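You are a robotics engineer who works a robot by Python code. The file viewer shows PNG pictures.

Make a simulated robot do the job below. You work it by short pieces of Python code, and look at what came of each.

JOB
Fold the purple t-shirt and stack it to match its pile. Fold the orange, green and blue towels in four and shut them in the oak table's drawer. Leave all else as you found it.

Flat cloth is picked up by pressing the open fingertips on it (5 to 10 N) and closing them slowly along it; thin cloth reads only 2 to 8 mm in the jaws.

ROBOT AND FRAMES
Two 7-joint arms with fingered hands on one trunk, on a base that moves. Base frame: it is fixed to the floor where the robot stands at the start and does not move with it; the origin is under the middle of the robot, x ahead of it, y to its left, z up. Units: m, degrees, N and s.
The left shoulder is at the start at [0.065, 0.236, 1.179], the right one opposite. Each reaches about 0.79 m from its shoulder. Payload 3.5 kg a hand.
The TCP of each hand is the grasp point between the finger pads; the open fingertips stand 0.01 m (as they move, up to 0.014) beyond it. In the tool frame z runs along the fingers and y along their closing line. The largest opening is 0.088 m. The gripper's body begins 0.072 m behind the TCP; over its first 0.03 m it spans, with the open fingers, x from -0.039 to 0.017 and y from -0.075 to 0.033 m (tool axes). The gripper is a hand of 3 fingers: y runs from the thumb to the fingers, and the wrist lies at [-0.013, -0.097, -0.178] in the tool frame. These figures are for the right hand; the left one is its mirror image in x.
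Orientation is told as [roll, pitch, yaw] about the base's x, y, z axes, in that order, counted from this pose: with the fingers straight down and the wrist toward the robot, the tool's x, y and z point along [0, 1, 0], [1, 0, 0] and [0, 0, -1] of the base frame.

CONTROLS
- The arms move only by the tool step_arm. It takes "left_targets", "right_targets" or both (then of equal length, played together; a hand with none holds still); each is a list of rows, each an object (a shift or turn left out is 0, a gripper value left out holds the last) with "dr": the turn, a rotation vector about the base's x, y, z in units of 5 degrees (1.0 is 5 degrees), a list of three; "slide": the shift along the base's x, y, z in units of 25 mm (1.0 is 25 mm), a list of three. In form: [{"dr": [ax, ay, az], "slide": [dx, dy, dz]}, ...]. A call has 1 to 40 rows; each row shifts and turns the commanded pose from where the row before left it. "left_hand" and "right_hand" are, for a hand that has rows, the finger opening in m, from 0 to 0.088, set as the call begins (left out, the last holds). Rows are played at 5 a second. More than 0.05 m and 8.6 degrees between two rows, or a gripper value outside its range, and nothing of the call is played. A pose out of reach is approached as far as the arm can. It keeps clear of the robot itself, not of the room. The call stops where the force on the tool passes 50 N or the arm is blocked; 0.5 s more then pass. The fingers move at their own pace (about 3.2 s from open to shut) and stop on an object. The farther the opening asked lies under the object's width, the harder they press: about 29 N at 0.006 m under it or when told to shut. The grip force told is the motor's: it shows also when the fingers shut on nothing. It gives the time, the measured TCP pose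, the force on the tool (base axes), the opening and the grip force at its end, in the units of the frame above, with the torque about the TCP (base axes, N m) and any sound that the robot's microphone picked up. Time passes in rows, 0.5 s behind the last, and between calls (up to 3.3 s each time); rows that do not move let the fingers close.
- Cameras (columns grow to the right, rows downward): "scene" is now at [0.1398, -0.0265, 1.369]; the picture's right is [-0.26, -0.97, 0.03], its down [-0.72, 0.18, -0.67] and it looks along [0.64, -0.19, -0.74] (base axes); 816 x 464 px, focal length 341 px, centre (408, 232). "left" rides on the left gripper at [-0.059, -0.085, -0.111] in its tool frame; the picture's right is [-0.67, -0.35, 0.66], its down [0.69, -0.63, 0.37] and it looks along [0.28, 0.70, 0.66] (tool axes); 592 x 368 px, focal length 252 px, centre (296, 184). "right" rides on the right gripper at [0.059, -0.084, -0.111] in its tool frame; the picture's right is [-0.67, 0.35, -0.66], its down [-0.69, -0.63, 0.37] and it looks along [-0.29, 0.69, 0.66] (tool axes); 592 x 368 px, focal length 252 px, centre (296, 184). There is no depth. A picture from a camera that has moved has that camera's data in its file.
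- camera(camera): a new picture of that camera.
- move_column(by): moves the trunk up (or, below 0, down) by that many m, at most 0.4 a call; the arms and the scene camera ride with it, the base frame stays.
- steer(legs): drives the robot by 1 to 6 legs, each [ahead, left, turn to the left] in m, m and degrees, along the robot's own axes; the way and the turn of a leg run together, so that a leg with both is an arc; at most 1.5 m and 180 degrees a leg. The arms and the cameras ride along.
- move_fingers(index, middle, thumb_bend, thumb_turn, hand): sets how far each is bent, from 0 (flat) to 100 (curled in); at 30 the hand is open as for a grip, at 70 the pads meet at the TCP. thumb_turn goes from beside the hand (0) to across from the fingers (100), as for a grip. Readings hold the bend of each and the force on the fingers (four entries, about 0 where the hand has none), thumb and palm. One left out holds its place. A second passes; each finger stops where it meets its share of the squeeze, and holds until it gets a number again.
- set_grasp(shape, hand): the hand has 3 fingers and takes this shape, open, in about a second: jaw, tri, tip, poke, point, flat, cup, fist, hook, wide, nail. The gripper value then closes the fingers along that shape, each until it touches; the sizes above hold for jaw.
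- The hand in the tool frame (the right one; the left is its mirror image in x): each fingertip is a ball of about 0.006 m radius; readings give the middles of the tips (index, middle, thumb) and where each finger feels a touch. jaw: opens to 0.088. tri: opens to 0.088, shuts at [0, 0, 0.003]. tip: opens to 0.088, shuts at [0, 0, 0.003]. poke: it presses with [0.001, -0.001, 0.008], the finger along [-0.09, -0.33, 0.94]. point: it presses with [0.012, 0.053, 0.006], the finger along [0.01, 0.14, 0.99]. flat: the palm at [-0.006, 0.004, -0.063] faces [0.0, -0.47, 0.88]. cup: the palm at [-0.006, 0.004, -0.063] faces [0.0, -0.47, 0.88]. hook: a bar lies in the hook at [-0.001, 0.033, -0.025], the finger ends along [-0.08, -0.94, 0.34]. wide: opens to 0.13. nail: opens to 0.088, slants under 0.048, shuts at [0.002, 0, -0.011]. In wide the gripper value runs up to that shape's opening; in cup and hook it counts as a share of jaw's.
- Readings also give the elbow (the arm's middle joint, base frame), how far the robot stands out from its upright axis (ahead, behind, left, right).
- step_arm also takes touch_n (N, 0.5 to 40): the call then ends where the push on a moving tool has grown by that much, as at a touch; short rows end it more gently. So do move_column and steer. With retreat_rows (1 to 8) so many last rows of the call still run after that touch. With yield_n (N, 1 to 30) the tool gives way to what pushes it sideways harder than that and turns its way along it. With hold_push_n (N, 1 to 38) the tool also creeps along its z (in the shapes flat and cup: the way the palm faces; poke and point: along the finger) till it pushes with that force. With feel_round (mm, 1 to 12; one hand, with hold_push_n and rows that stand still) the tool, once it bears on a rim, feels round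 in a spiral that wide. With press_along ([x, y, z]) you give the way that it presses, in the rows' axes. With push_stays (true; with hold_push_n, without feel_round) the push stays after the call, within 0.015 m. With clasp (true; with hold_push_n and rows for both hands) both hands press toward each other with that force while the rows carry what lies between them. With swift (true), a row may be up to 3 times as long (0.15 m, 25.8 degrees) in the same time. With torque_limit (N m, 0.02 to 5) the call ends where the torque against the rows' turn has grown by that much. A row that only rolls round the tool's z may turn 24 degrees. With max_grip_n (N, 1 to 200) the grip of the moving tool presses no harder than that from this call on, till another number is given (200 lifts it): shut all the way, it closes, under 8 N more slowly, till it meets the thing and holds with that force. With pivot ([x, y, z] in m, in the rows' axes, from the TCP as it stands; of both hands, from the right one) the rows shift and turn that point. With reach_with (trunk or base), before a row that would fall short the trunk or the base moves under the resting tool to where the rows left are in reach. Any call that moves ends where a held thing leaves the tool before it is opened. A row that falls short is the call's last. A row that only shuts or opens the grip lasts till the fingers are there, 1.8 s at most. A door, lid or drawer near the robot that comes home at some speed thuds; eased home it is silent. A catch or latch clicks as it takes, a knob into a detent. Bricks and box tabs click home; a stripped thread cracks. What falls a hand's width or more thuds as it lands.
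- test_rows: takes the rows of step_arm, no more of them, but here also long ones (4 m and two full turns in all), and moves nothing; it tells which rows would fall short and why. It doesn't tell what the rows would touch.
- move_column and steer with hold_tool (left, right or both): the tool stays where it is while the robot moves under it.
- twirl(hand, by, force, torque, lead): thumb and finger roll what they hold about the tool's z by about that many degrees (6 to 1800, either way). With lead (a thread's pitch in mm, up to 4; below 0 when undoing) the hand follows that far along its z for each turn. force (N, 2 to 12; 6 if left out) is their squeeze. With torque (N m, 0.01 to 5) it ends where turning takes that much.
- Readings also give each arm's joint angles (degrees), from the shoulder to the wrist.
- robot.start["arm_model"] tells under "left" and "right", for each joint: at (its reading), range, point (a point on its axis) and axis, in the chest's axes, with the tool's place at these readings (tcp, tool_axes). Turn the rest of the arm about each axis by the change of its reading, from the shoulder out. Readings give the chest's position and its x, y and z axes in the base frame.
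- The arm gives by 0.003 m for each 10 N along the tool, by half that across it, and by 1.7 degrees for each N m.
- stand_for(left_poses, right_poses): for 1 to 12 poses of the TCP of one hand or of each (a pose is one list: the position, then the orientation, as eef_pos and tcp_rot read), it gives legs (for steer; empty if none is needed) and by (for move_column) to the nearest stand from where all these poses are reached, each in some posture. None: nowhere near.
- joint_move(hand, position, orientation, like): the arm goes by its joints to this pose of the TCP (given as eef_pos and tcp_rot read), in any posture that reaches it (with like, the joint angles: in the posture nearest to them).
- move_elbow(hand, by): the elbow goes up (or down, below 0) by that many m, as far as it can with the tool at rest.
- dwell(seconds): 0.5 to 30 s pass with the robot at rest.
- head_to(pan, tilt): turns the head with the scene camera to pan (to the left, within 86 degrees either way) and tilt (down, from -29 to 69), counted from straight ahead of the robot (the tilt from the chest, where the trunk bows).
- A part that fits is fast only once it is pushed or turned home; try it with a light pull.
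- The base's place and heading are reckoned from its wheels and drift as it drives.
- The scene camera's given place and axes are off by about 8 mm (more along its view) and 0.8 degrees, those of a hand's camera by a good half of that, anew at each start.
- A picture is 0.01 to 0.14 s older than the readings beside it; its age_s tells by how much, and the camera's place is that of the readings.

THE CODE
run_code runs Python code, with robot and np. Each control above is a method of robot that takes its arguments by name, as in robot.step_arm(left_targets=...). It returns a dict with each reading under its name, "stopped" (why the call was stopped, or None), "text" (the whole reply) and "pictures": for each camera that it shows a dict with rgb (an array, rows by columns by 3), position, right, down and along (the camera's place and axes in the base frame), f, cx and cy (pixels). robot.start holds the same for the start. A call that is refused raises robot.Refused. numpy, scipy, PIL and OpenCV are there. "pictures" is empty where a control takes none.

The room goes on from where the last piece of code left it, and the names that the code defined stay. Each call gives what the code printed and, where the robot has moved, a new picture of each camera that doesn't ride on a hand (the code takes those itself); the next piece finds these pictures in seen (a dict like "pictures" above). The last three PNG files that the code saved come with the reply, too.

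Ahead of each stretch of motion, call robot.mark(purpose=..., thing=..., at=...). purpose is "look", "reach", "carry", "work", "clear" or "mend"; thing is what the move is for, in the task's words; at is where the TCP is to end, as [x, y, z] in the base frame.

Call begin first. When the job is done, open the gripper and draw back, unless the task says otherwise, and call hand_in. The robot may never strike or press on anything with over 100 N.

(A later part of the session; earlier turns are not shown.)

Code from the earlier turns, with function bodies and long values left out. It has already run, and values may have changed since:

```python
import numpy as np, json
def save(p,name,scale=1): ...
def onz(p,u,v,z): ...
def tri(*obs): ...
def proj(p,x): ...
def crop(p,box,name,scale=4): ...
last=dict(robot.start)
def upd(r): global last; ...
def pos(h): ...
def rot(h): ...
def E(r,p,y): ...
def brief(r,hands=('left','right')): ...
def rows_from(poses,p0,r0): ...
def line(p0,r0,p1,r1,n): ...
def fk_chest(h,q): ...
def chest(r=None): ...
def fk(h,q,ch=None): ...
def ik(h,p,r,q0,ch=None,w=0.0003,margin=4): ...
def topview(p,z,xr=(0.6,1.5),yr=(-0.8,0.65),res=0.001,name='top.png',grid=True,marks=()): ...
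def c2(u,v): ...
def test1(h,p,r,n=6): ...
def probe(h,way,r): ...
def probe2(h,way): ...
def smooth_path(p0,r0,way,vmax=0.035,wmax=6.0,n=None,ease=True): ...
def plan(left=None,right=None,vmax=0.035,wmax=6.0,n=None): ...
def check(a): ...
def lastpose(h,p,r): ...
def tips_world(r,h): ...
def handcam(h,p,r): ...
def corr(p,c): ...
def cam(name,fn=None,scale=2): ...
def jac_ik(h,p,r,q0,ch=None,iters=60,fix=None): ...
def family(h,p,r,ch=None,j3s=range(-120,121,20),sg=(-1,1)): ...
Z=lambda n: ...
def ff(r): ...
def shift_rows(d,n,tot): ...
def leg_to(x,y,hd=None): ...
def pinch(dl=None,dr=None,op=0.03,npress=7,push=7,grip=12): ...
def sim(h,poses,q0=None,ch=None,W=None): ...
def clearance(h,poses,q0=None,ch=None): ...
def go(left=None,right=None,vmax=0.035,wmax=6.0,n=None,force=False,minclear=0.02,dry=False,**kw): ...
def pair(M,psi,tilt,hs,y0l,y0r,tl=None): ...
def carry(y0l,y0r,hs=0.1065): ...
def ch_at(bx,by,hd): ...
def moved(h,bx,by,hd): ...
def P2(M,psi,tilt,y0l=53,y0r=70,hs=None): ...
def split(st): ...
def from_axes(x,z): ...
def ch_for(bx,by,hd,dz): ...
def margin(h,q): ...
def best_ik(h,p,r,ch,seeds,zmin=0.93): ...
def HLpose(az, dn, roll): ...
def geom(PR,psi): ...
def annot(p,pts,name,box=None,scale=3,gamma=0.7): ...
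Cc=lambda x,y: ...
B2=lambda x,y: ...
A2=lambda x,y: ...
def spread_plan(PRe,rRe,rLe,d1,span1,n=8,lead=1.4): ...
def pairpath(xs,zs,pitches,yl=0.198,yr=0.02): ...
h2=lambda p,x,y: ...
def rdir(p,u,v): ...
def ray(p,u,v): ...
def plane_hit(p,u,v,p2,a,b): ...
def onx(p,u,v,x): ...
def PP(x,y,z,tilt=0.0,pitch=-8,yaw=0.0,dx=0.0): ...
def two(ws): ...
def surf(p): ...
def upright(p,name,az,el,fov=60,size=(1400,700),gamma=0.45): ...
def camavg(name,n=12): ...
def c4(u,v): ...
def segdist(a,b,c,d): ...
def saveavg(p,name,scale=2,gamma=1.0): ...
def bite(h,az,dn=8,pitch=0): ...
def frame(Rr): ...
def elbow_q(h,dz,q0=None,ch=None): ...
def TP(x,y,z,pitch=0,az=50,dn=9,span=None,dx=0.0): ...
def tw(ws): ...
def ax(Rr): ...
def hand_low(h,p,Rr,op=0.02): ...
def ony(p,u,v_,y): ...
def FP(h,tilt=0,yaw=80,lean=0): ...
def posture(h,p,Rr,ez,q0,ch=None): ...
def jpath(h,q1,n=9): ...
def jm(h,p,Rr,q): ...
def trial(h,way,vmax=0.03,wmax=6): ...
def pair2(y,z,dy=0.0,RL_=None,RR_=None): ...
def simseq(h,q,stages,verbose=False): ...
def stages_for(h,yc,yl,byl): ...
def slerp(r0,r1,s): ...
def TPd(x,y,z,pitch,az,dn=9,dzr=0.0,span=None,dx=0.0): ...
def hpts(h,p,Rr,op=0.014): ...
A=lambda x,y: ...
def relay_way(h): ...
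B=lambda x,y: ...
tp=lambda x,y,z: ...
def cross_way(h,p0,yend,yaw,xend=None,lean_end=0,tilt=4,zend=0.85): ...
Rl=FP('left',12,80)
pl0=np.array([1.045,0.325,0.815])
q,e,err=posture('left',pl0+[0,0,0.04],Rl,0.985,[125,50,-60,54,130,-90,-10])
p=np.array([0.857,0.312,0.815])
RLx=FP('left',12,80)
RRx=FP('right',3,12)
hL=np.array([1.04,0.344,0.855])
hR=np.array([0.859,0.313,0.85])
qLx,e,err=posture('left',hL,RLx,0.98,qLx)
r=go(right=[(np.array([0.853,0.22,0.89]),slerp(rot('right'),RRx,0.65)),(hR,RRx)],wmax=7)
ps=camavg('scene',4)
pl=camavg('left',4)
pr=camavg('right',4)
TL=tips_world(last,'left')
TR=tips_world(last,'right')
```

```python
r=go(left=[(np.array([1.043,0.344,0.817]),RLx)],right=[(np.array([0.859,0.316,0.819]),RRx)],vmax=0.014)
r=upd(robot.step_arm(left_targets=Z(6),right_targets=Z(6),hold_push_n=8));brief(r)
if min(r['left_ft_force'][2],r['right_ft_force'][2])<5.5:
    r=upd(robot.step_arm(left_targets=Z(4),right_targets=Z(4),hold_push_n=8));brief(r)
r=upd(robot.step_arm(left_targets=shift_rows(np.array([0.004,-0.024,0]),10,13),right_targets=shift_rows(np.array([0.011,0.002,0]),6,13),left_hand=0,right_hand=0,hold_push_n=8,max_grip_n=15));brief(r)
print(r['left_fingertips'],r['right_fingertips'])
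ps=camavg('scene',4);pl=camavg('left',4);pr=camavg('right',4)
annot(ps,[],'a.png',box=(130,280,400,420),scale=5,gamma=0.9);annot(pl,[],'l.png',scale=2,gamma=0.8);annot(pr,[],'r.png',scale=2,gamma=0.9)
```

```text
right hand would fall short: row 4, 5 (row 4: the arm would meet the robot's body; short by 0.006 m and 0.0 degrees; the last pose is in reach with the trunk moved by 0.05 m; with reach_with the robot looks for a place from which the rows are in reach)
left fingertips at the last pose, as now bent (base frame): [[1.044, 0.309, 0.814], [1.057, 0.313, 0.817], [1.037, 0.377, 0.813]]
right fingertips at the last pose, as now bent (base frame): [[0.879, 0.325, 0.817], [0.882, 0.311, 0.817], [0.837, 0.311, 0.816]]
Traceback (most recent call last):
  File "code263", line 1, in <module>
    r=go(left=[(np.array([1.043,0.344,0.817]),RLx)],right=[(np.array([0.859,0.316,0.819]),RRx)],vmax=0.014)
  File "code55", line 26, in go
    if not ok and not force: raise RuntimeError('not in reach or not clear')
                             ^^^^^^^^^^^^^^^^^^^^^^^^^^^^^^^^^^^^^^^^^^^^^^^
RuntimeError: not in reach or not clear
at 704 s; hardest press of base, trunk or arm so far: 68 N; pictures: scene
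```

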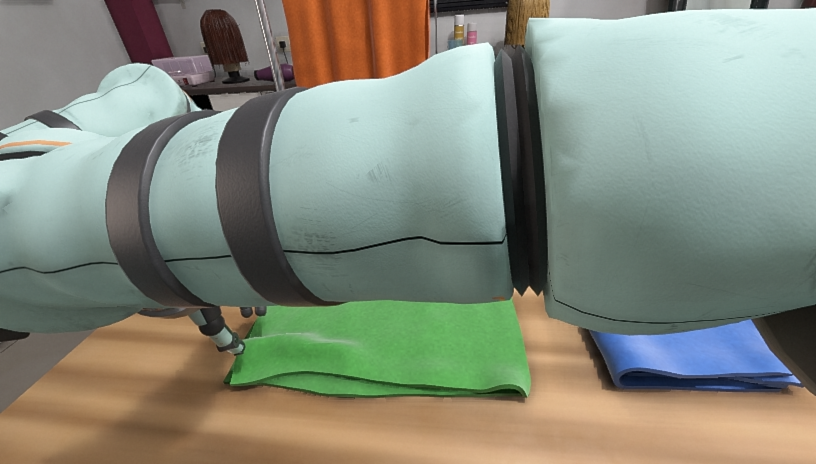

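```python
for yaw,tilt,roll in ((18,3,0),(24,3,0),(30,3,0),(12,3,8),(18,3,8),(18,0,0)):
    Rr=E(roll,0,0)*FP('right',tilt,yaw)
    print(yaw,tilt,roll,trial('right',[(np.array([0.859,0.316,0.819]),Rr),(np.array([0.859,0.316,0.809]),Rr),(np.array([0.87,0.319,0.809]),Rr)],0.012)[:120])
```

```text
18 3 0 right hand would fall short: row 6 (row 6: the arm would meet the robot's body; short by 0.006 m and 0.0 degrees; the la
24 3 0 every row is in reach
30 3 0 every row is in reach
12 3 8 every row is in reach
18 3 8 every row is in reach
18 0 0 right hand would fall short: row 6 (row 6: the arm would meet the robot's body; short by 0.009 m and 0.0 degrees; the la
at 704 s; hardest press of base, trunk or arm so far: 68 N; pictures: scene
```

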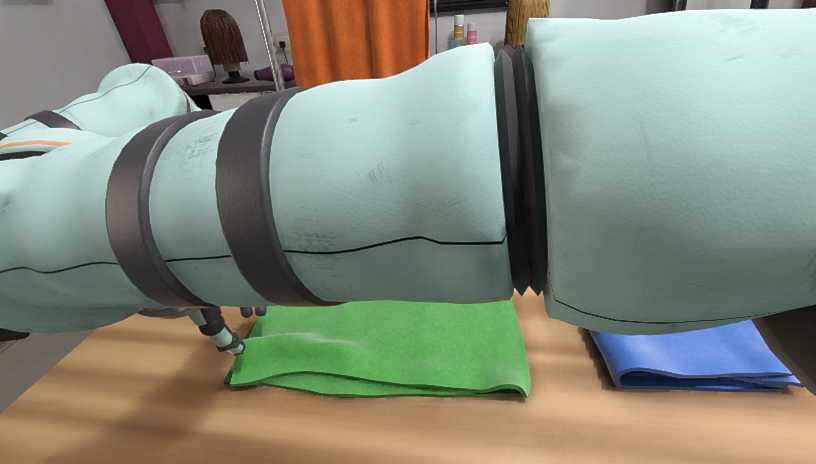

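```python
RRx=E(6,0,0)*FP('right',3,20)
r=go(left=[(np.array([1.043,0.344,0.817]),RLx)],right=[(np.array([0.859,0.316,0.819]),RRx)],vmax=0.014)
r=upd(robot.step_arm(left_targets=Z(6),right_targets=Z(6),hold_push_n=8));brief(r)
if min(r['left_ft_force'][2],r['right_ft_force'][2])<5.5:
    r=upd(robot.step_arm(left_targets=Z(4),right_targets=Z(4),hold_push_n=8));brief(r)
r=upd(robot.step_arm(left_targets=shift_rows(np.array([0.004,-0.024,0]),10,13),right_targets=shift_rows(np.array([0.011,0.002,0]),6,13),left_hand=0,right_hand=0,hold_push_n=8,max_grip_n=15));brief(r)
print(r['left_fingertips'],r['right_fingertips'])
ps=camavg('scene',4);pl=camavg('left',4);pr=camavg('right',4)
annot(ps,[],'a.png',box=(130,280,400,420),scale=5,gamma=0.9);annot(pl,[],'l.png',scale=2,gamma=0.8);annot(pr,[],'r.png',scale=2,gamma=0.9)
```

```text
t=705.3 stopped=None base=[0.2961, 0.0964, -0.0] chest=[0.4162, 0.0938, 0.904]
  left p=[1.0426, 0.3441, 0.8172] r=[11.9, -2.2, -80.2] F=[-1.3, 0.1, 1.7] w=0.0559 gf=0.1 q=[114.9, 67.3, -71.0, 58.2, 149.4, -85.0, -44.5] elb=[0.717, 0.499, 0.949]
  right p=[0.8588, 0.3161, 0.8199] r=[4.6, -5.0, 19.8] F=[-0.7, 0.8, 2.2] w=0.0333 gf=0.1 q=[148.0, 16.2, -92.7, 79.5, 98.6, -73.9, 106.0] elb=[0.724, -0.03, 1.04]
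t=707.1 stopped=None base=[0.2961, 0.0964, -0.0] chest=[0.415, 0.0932, 0.9043]
  left p=[1.0432, 0.3435, 0.8141] r=[12.0, -2.5, -80.3] F=[-3.8, -0.1, 4.4] w=0.0566 gf=0.1 q=[114.2, 67.0, -70.6, 57.7, 149.4, -84.7, -45.2] elb=[0.718, 0.498, 0.946]
  right p=[0.8584, 0.3163, 0.8163] r=[4.7, -4.8, 19.8] F=[-0.2, -0.1, 7.6] w=0.0326 gf=0.0 q=[147.5, 15.9, -92.8, 79.2, 98.3, -73.7, 106.0] elb=[0.725, -0.029, 1.037]
t=708.1 stopped=None base=[0.2961, 0.0964, -0.0] chest=[0.4149, 0.0932, 0.9043]
  left p=[1.0436, 0.3437, 0.8132] r=[12.1, -2.7, -80.4] F=[-3.9, -1.1, 6.2] w=0.0551 gf=0.0 q=[114.0, 66.9, -70.5, 57.6, 149.4, -84.5, -45.5] elb=[0.719, 0.498, 0.945]
  right p=[0.8584, 0.3161, 0.8161] r=[4.7, -4.9, 19.8] F=[0.5, 0.9, 8.2] w=0.0326 gf=0.1 q=[147.4, 15.9, -92.9, 79.3, 98.1, -73.6, 106.1] elb=[0.725, -0.029, 1.037]
t=711.2 stopped=None base=[0.2961, 0.0964, -0.0] chest=[0.4143, 0.0929, 0.9043]
  left p=[1.0466, 0.3185, 0.8152] r=[12.1, -2.4, -80.3] F=[-2.8, 0.1, 6.4] w=0.0019 gf=15.7 q=[115.1, 64.5, -70.6, 58.1, 147.2, -83.0, -43.1] elb=[0.726, 0.487, 0.946]
  right p=[0.8684, 0.318, 0.8161] r=[4.7, -4.9, 19.8] F=[-2.1, 0.0, 7.0] w=0.0 gf=15.3 q=[146.5, 15.3, -92.5, 76.5, 98.1, -73.1, 103.6] elb=[0.727, -0.027, 1.031]
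[[-0.0044, 0.0077, 0.0028], [0.0089, 0.0058, 0.0043], [0.0004, -0.0077, 0.0028]] [[0.0058, 0.0023, 0.0027], [-0.0091, 0.0052, 0.0032], [0.0006, -0.0097, 0.0031]]
at 711 s; hardest press of base, trunk or arm so far: 68 N; pictures: scene, a.png, l.png, r.png
```

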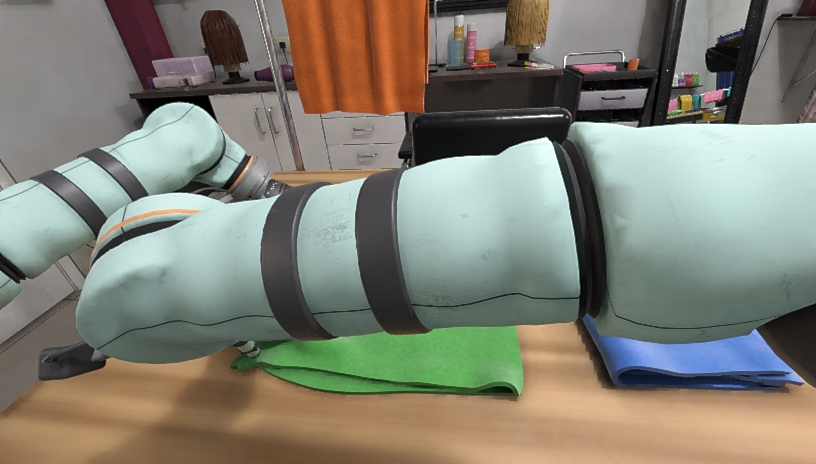

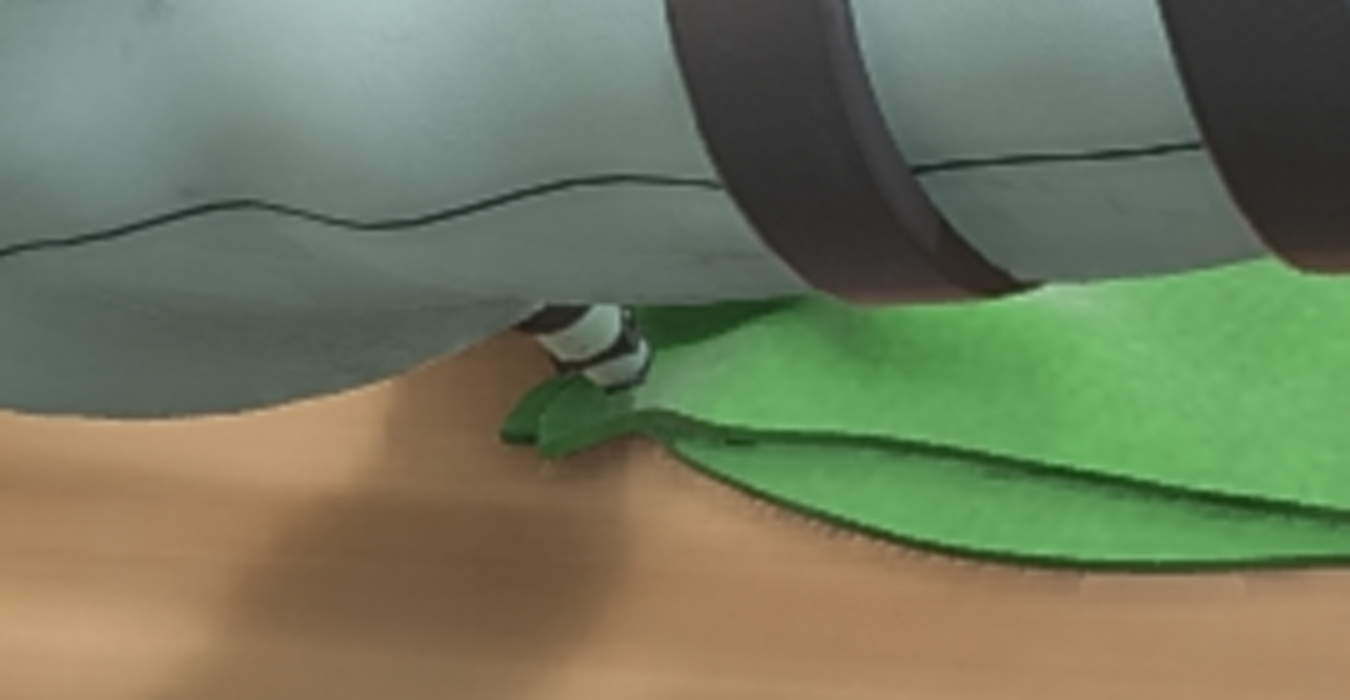

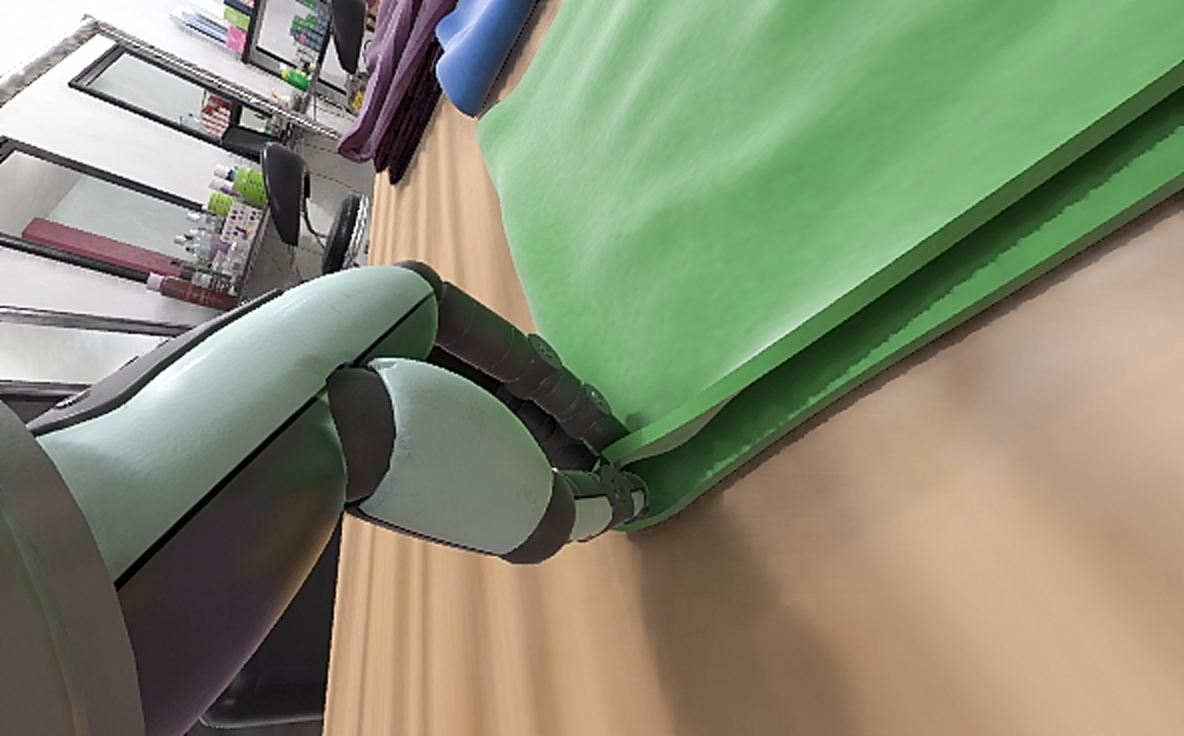

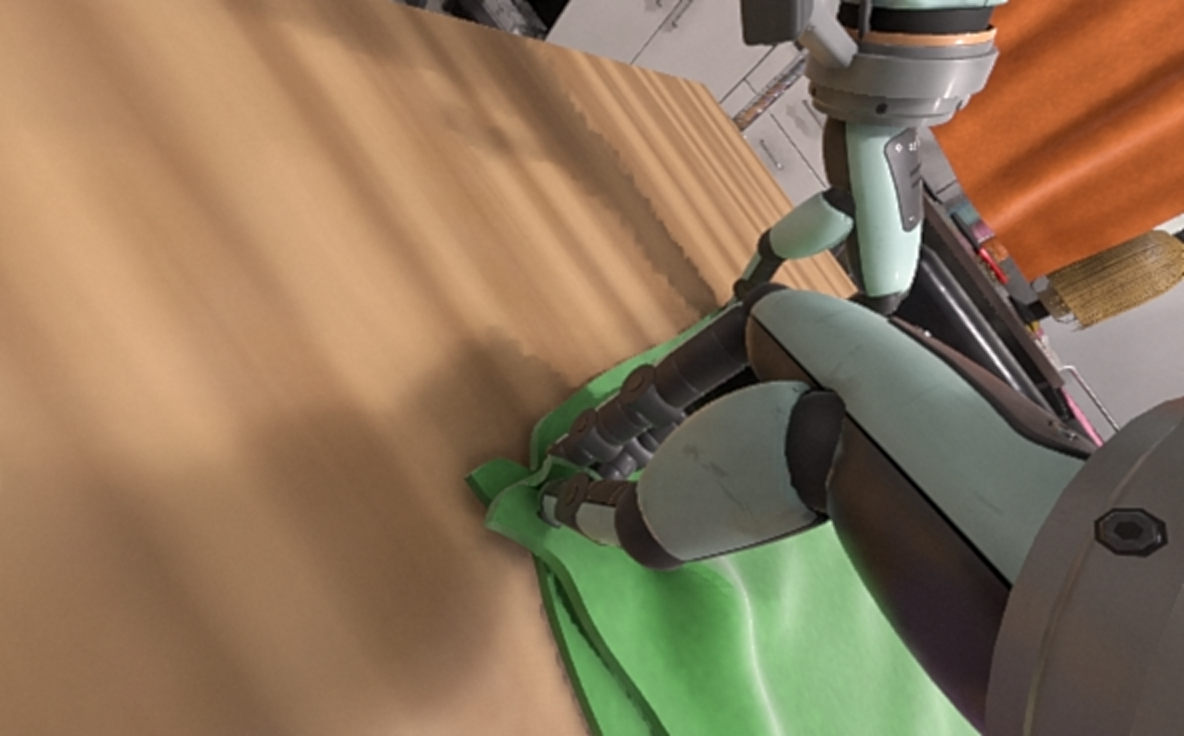

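```python
pL0=pos('left').copy();pR0=pos('right').copy()
WL=cross_way('left',pL0,0.078,80,1.056,0,12,0.85)
WR=[(p,E(6,0,0)*Rr) for p,Rr in cross_way('right',pR0,0.072,20,0.874,45,3,0.85)]
print(trial('left',WL),trial('right',WR))
robot.mark(purpose='work',thing='green towel',at=list(WR[-1][0]))
r=go(left=WL[:1],right=WR[:1],vmax=0.014)
ps=camavg('scene',3);pl=camavg('left',3);pr=camavg('right',3)
annot(ps,[],'a.png',box=(130,240,560,420),scale=3,gamma=0.9);annot(pl,[],'l.png',scale=2,gamma=0.8);annot(pr,[],'r.png',scale=2,gamma=0.9)
```

```text
left hand would fall short: row 11, 12, 13 (row 11: the arm would meet the other arm; short by 0.021 m and 0.0 degrees; no clear posture reaches the last pose from here; it does with the base 0.1 m ahead and 0.0 to the left; it do every row is in reach
t=713.2 stopped=None base=[0.2961, 0.0964, -0.0] chest=[0.4164, 0.0935, 0.904]
  left p=[1.0484, 0.3031, 0.8487] r=[11.8, -1.7, -80.3] F=[-2.8, -1.2, 0.7] w=0.0015 gf=14.9 q=[119.7, 62.4, -70.6, 55.8, 147.4, -87.4, -38.2] elb=[0.731, 0.473, 0.962]
  right p=[0.8702, 0.3012, 0.8495] r=[7.8, -5.9, 19.2] F=[2.2, 2.2, -1.8] w=0.0 gf=14.6 q=[148.1, 21.4, -90.4, 81.8, 98.7, -73.1, 104.8] elb=[0.729, -0.055, 1.049]
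at 713 s; hardest press of base, trunk or arm so far: 68 N; pictures: scene, a.png, l.png, r.png
```

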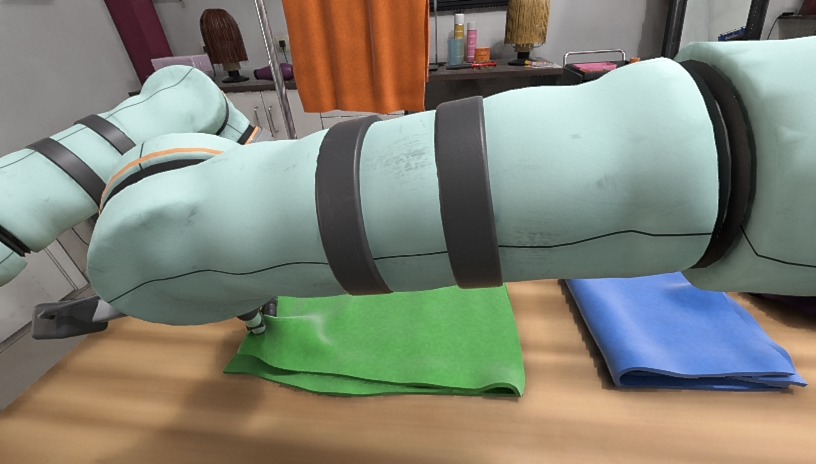

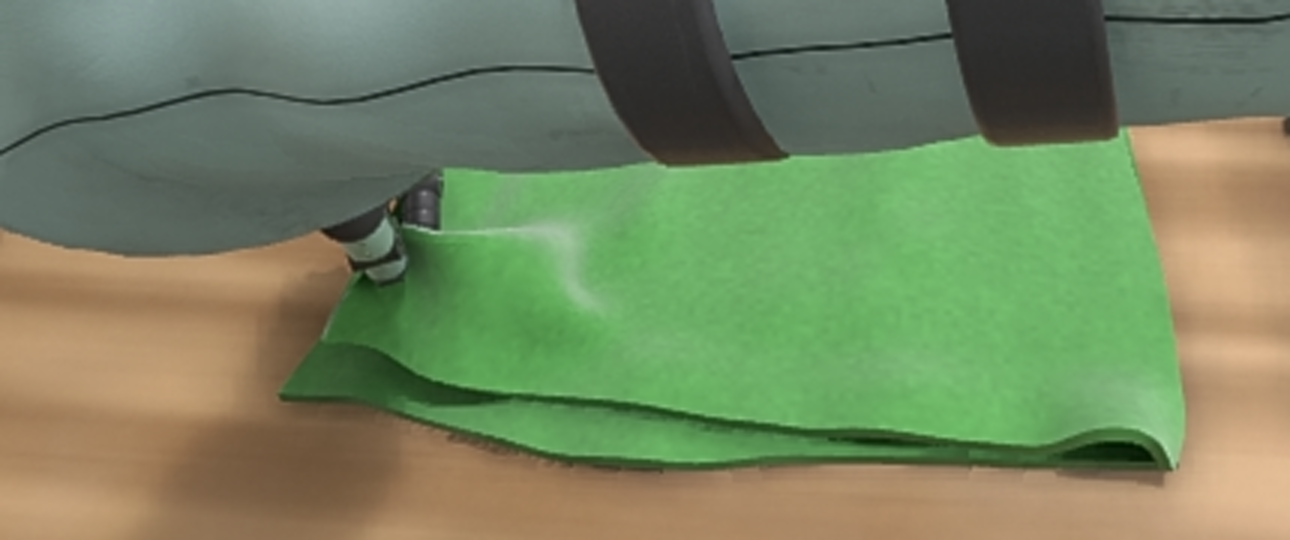

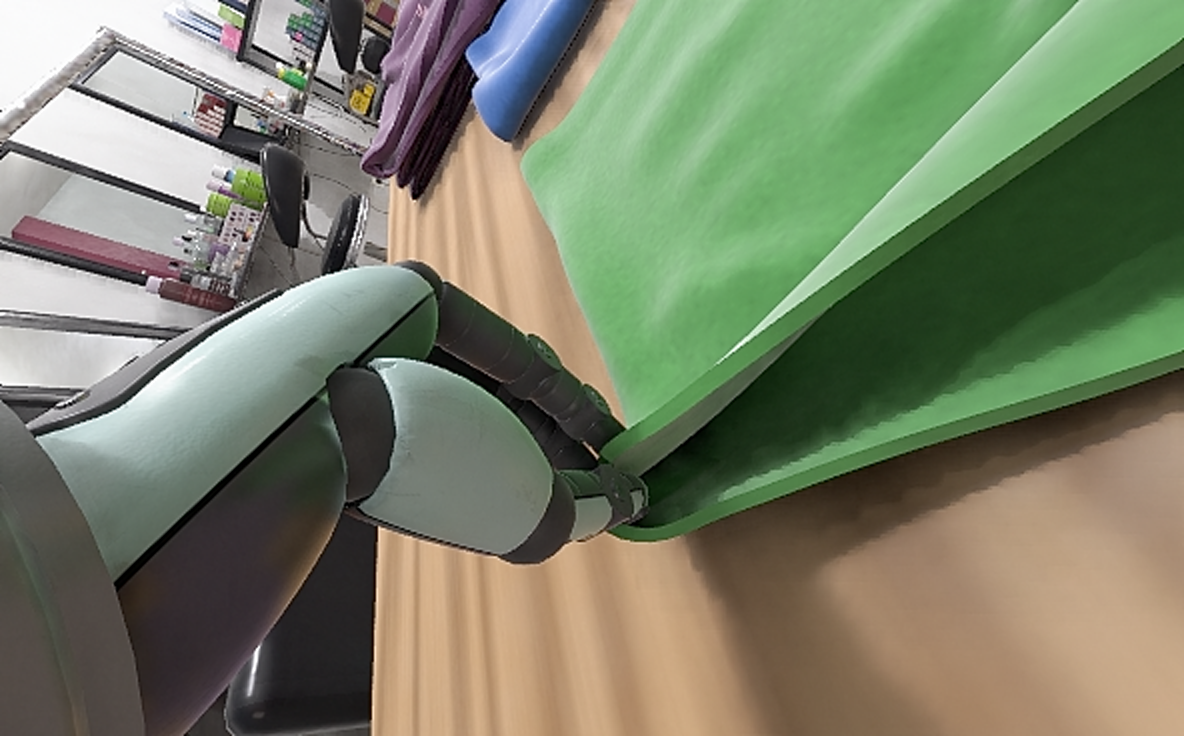

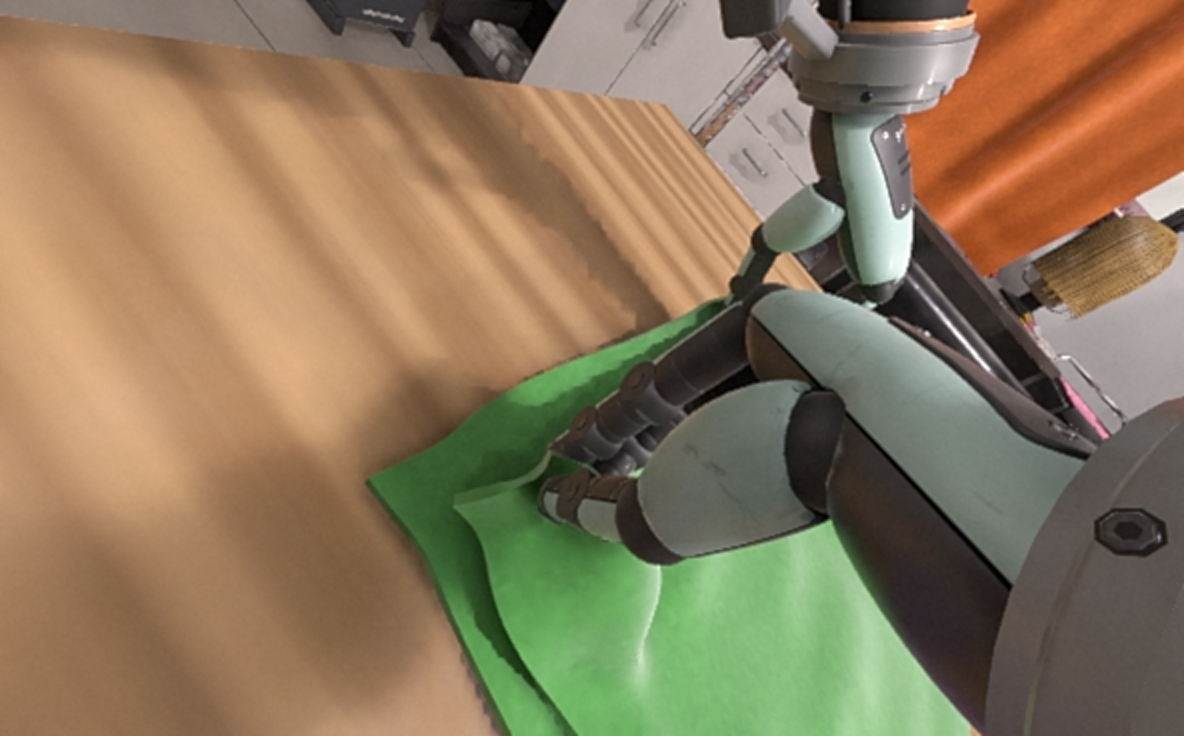

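```python
go(left=WL[1:],right=WR[1:],vmax=0.02,dry=True)
r=go(left=WL[1:],right=WR[1:],vmax=0.02)
ps=camavg('scene',3);pl=camavg('left',3);pr=camavg('right',3)
annot(ps,[],'a.png',box=(200,160,660,440),scale=3,gamma=0.9);annot(pl,[],'l.png',scale=2,gamma=0.8);annot(pr,[],'r.png',scale=2,gamma=0.9)
```

```text
clear left 0.1 (0, np.float64(0.0)) end q [129.  33. -76.  41. 138. -76. -28.] elbow [0.774 0.323 0.969] maxerr 0.0003
clear right 0.07 (16, np.float64(1.0)) end q [111.  79. -75. 129.  46. -32. 122.] elbow [ 0.678 -0.359  0.948] maxerr 0.0002
rows 17 ok True
t=716.9 stopped=None base=[0.2961, 0.0964, -0.0] chest=[0.4161, 0.0911, 0.9049]
  left p=[1.0565, 0.0752, 0.8498] r=[11.7, -2.1, -79.9] F=[-2.6, 1.3, 1.1] w=0.0015 gf=14.6 q=[126.4, 33.2, -69.5, 42.6, 132.6, -78.5, -25.4] elb=[0.771, 0.323, 0.965]
  right p=[0.8746, 0.0694, 0.8501] r=[48.7, -17.7, 10.3] F=[2.7, 4.8, -0.7] w=0.0 gf=15.3 q=[109.9, 78.7, -73.0, 129.6, 46.5, -34.2, 122.6] elb=[0.675, -0.362, 0.947]
at 717 s; hardest press of base, trunk or arm so far: 68 N; pictures: scene, a.png, l.png, r.png
```

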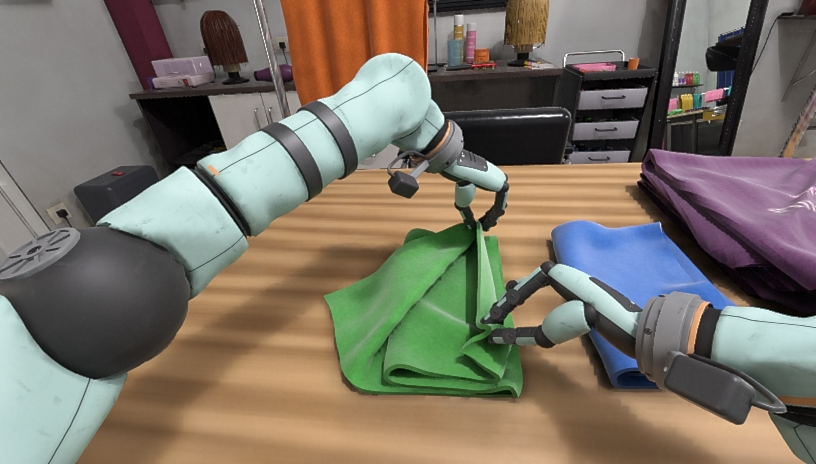

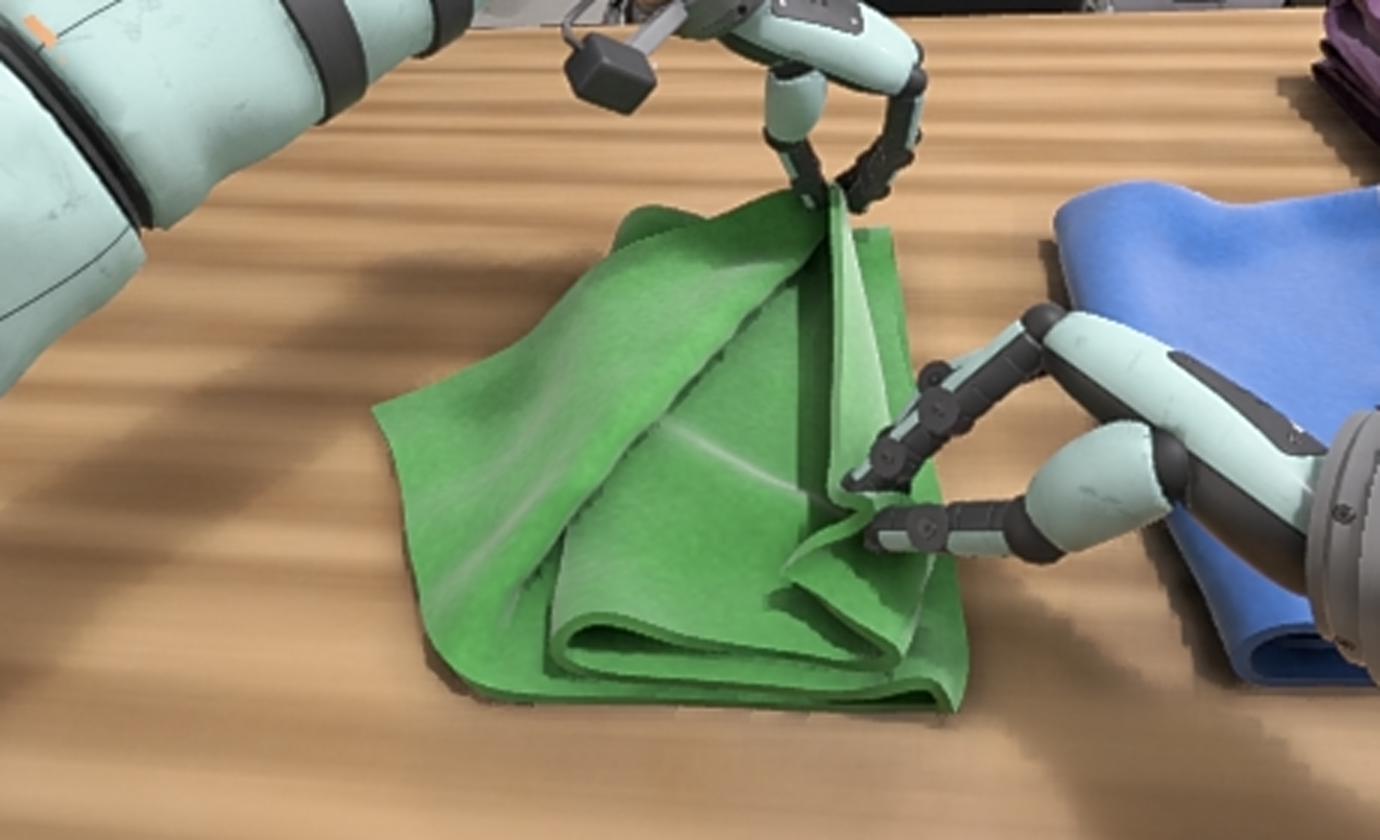

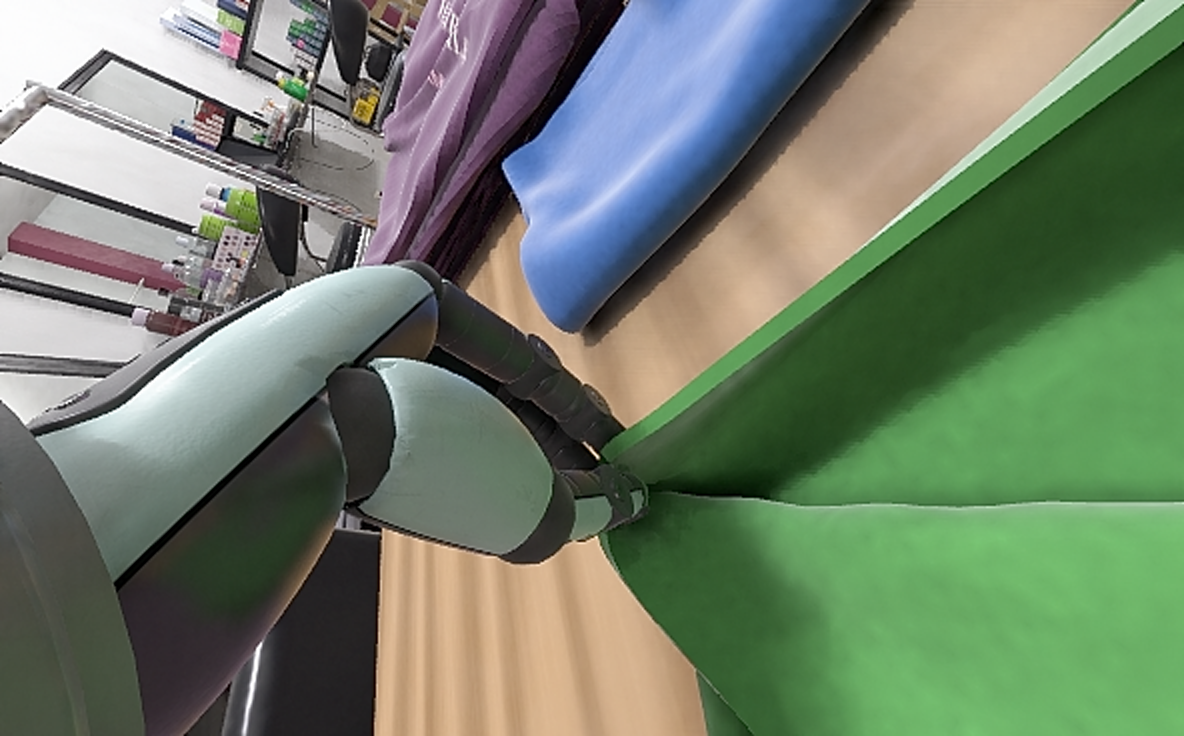

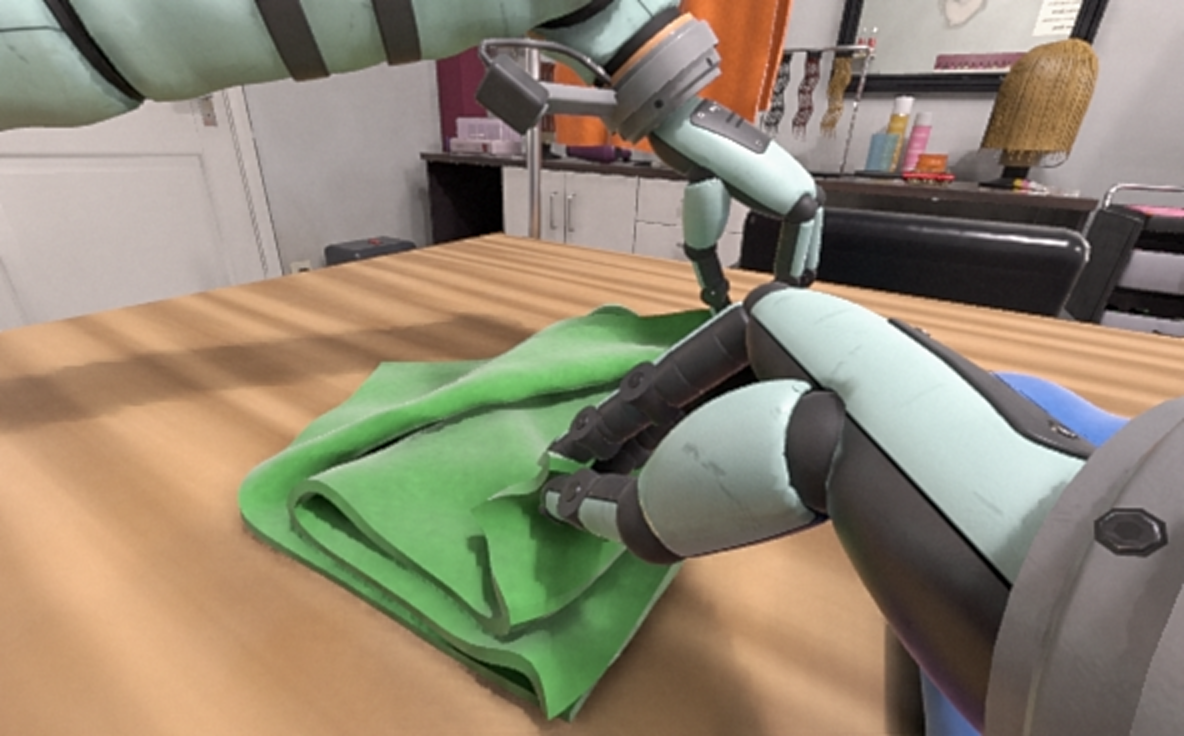

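```python
R70=E(74,0,0)*FP('right',3,14)
wr=[(np.array([0.876,0.070,0.862]),R70)];wl=[(np.array([1.056,0.074,0.851]),RLx)]
print(hpts('right',*wr[0])[:,2].min())
r=go(left=wl,right=wr,vmax=0.01,minclear=0.015)
ps=camavg('scene',3);annot(ps,[],'a.png',box=(300,180,660,440),scale=3,gamma=0.9)
robot.mark(purpose='clear',thing='green towel',at=[0.872,0.03,0.885])
r=go(left=[(np.array([1.058,0.045,0.846]),RLx),(np.array([1.058,0.028,0.862]),RLx)],right=[(np.array([0.873,0.05,0.868]),R70),(np.array([0.87,0.03,0.89]),R70)],n=8,left_hand=0.03,right_hand=0.04,minclear=0.015)
ps=camavg('scene',4);pl=camavg('left',3);pr=camavg('right',3)
annot(ps,[],'b.png',box=(300,180,660,440),scale=4,gamma=0.9);annot(pr,[],'r.png',scale=2,gamma=0.9)
```

```text
0.8270881195036116
clear right -0.006 (5, np.float64(0.0)) end q [ 82.  73. -50. 129.  21. -28. 146.] elbow [ 0.668 -0.372  0.858] maxerr 0.0
Traceback (most recent call last):
  File "code268", line 4, in <module>
    r=go(left=wl,right=wr,vmax=0.01,minclear=0.015)
  File "code55", line 26, in go
    if not ok and not force: raise RuntimeError('not in reach or not clear')
                             ^^^^^^^^^^^^^^^^^^^^^^^^^^^^^^^^^^^^^^^^^^^^^^^
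RuntimeError: not in reach or not clear
at 717 s; hardest press of base, trunk or arm so far: 68 N; pictures: scene
```

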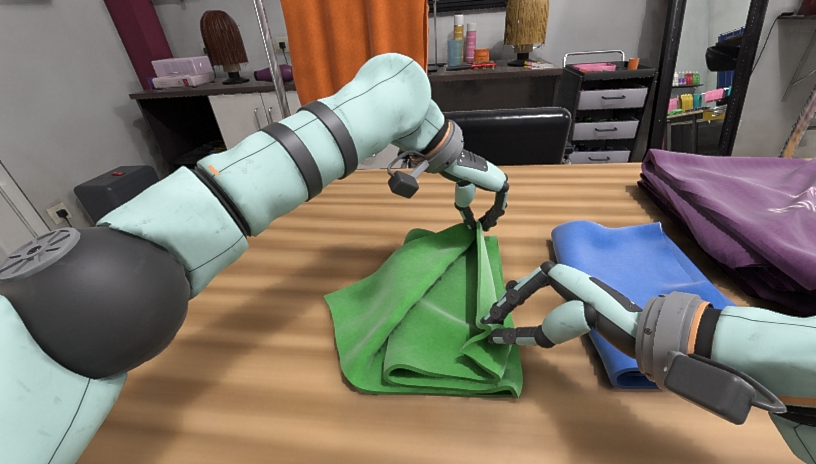

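```python
for ro,tilt,yaw in ((62,3,10),(66,-5,0),(70,-10,0),(70,0,-10)):
    Rq=E(ro,0,0)*FP('right',tilt,yaw);wr=[(np.array([0.876,0.070,0.865]),Rq)]
    pz=smooth_path(pos('right'),rot('right'),wr);m,who,o=clearance('right',pz)
    print(ro,tilt,yaw,round(m,3),o[-1][0].round(0),o[-1][1].round(3),o[-1][2].round(3),hpts('right',*wr[0])[:,2].min().round(3),trial('right',wr)[:60])
```

```text
62 3 10 0.063 [103.  79. -66. 130.  43. -35. 138.] [ 0.676 -0.366  0.927] [ 0.774 -0.097  0.92 ] 0.852 every row is in reach
66 -5 0 0.07 [110.  80. -74. 126.  61. -25. 129.] [ 0.674 -0.365  0.949] [ 0.795 -0.105  0.929] 0.857 every row is in reach
70 -10 0 0.065 [116.  81. -84. 122.  70. -11. 115.] [ 0.673 -0.363  0.962] [ 0.811 -0.115  0.919] 0.851 every row is in reach
70 0 -10 0.07 [106.  79. -68. 129.  58. -36. 148.] [ 0.677 -0.364  0.936] [ 0.779 -0.096  0.93 ] 0.848 every row is in reach
at 717 s; hardest press of base, trunk or arm so far: 68 N; pictures: scene
```

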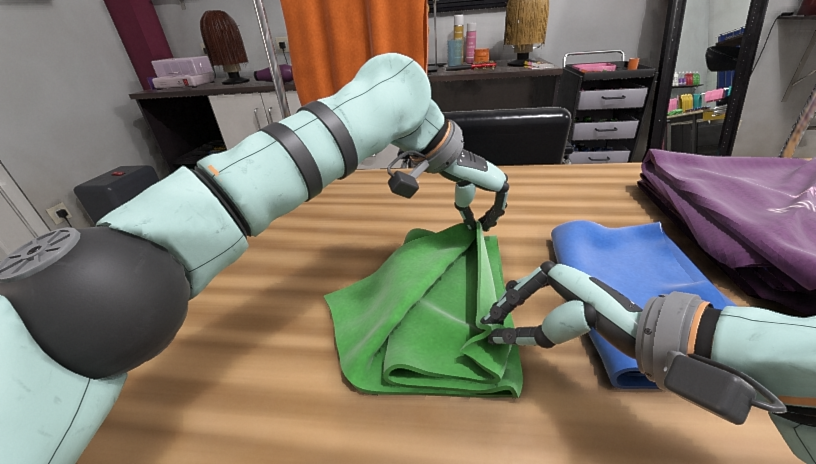

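```python
R70=E(70,0,0)*FP('right',0,-6)
robot.mark(purpose='work',thing='green towel',at=[0.877,0.068,0.862])
wr=[(np.array([0.877,0.068,0.862]),R70)];wl=[(np.array([1.056,0.074,0.851]),RLx)]
r=go(left=wl,right=wr,vmax=0.01,minclear=0.015)
ps=camavg('scene',3);annot(ps,[],'a.png',box=(300,180,660,440),scale=3,gamma=0.9)
robot.mark(purpose='clear',thing='green towel',at=[0.872,0.03,0.885])
r=go(left=[(np.array([1.058,0.045,0.846]),RLx),(np.array([1.058,0.028,0.862]),RLx)],right=[(np.array([0.873,0.048,0.866]),R70),(np.array([0.87,0.028,0.888]),R70)],n=8,left_hand=0.03,right_hand=0.04,minclear=0.015)
ps=camavg('scene',4);pl=camavg('left',3);pr=camavg('right',3)
annot(ps,[],'b.png',box=(300,180,660,440),scale=4,gamma=0.9);annot(pr,[],'r.png',scale=2,gamma=0.9)
```

```text
t=718.7 stopped=None base=[0.2961, 0.0964, -0.0] chest=[0.4171, 0.0915, 0.9028]
  left p=[1.0561, 0.0751, 0.8507] r=[11.9, -2.0, -80.3] F=[-4.6, 0.1, 1.2] w=0.0015 gf=14.8 q=[126.9, 33.3, -69.3, 42.8, 132.7, -79.0, -25.3] elb=[0.772, 0.323, 0.964]
  right p=[0.8771, 0.0684, 0.8614] r=[70.1, 5.7, -1.5] F=[5.3, 3.3, -1.8] w=0.0 gf=14.8 q=[104.4, 79.2, -67.0, 129.1, 52.9, -33.3, 146.9] elb=[0.671, -0.368, 0.931]
t=722.0 stopped=None base=[0.2961, 0.0964, -0.0] chest=[0.4169, 0.0911, 0.9028]
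  left p=[1.06, 0.0268, 0.8626] r=[11.9, -2.0, -80.3] F=[-1.1, 1.9, 0.2] w=0.0314 gf=0.1 q=[132.0, 18.8, -66.7, 20.3, 133.6, -83.3, -30.6] elb=[0.759, 0.243, 0.973]
  right p=[0.8691, 0.0296, 0.8884] r=[69.8, 5.7, -2.1] F=[2.2, 1.9, -1.9] w=0.0396 gf=0.1 q=[109.1, 89.0, -68.9, 131.2, 64.7, -27.8, 137.0] elb=[0.632, -0.392, 0.959]
at 722 s; hardest press of base, trunk or arm so far: 68 N; pictures: scene, a.png, b.png, r.png
```

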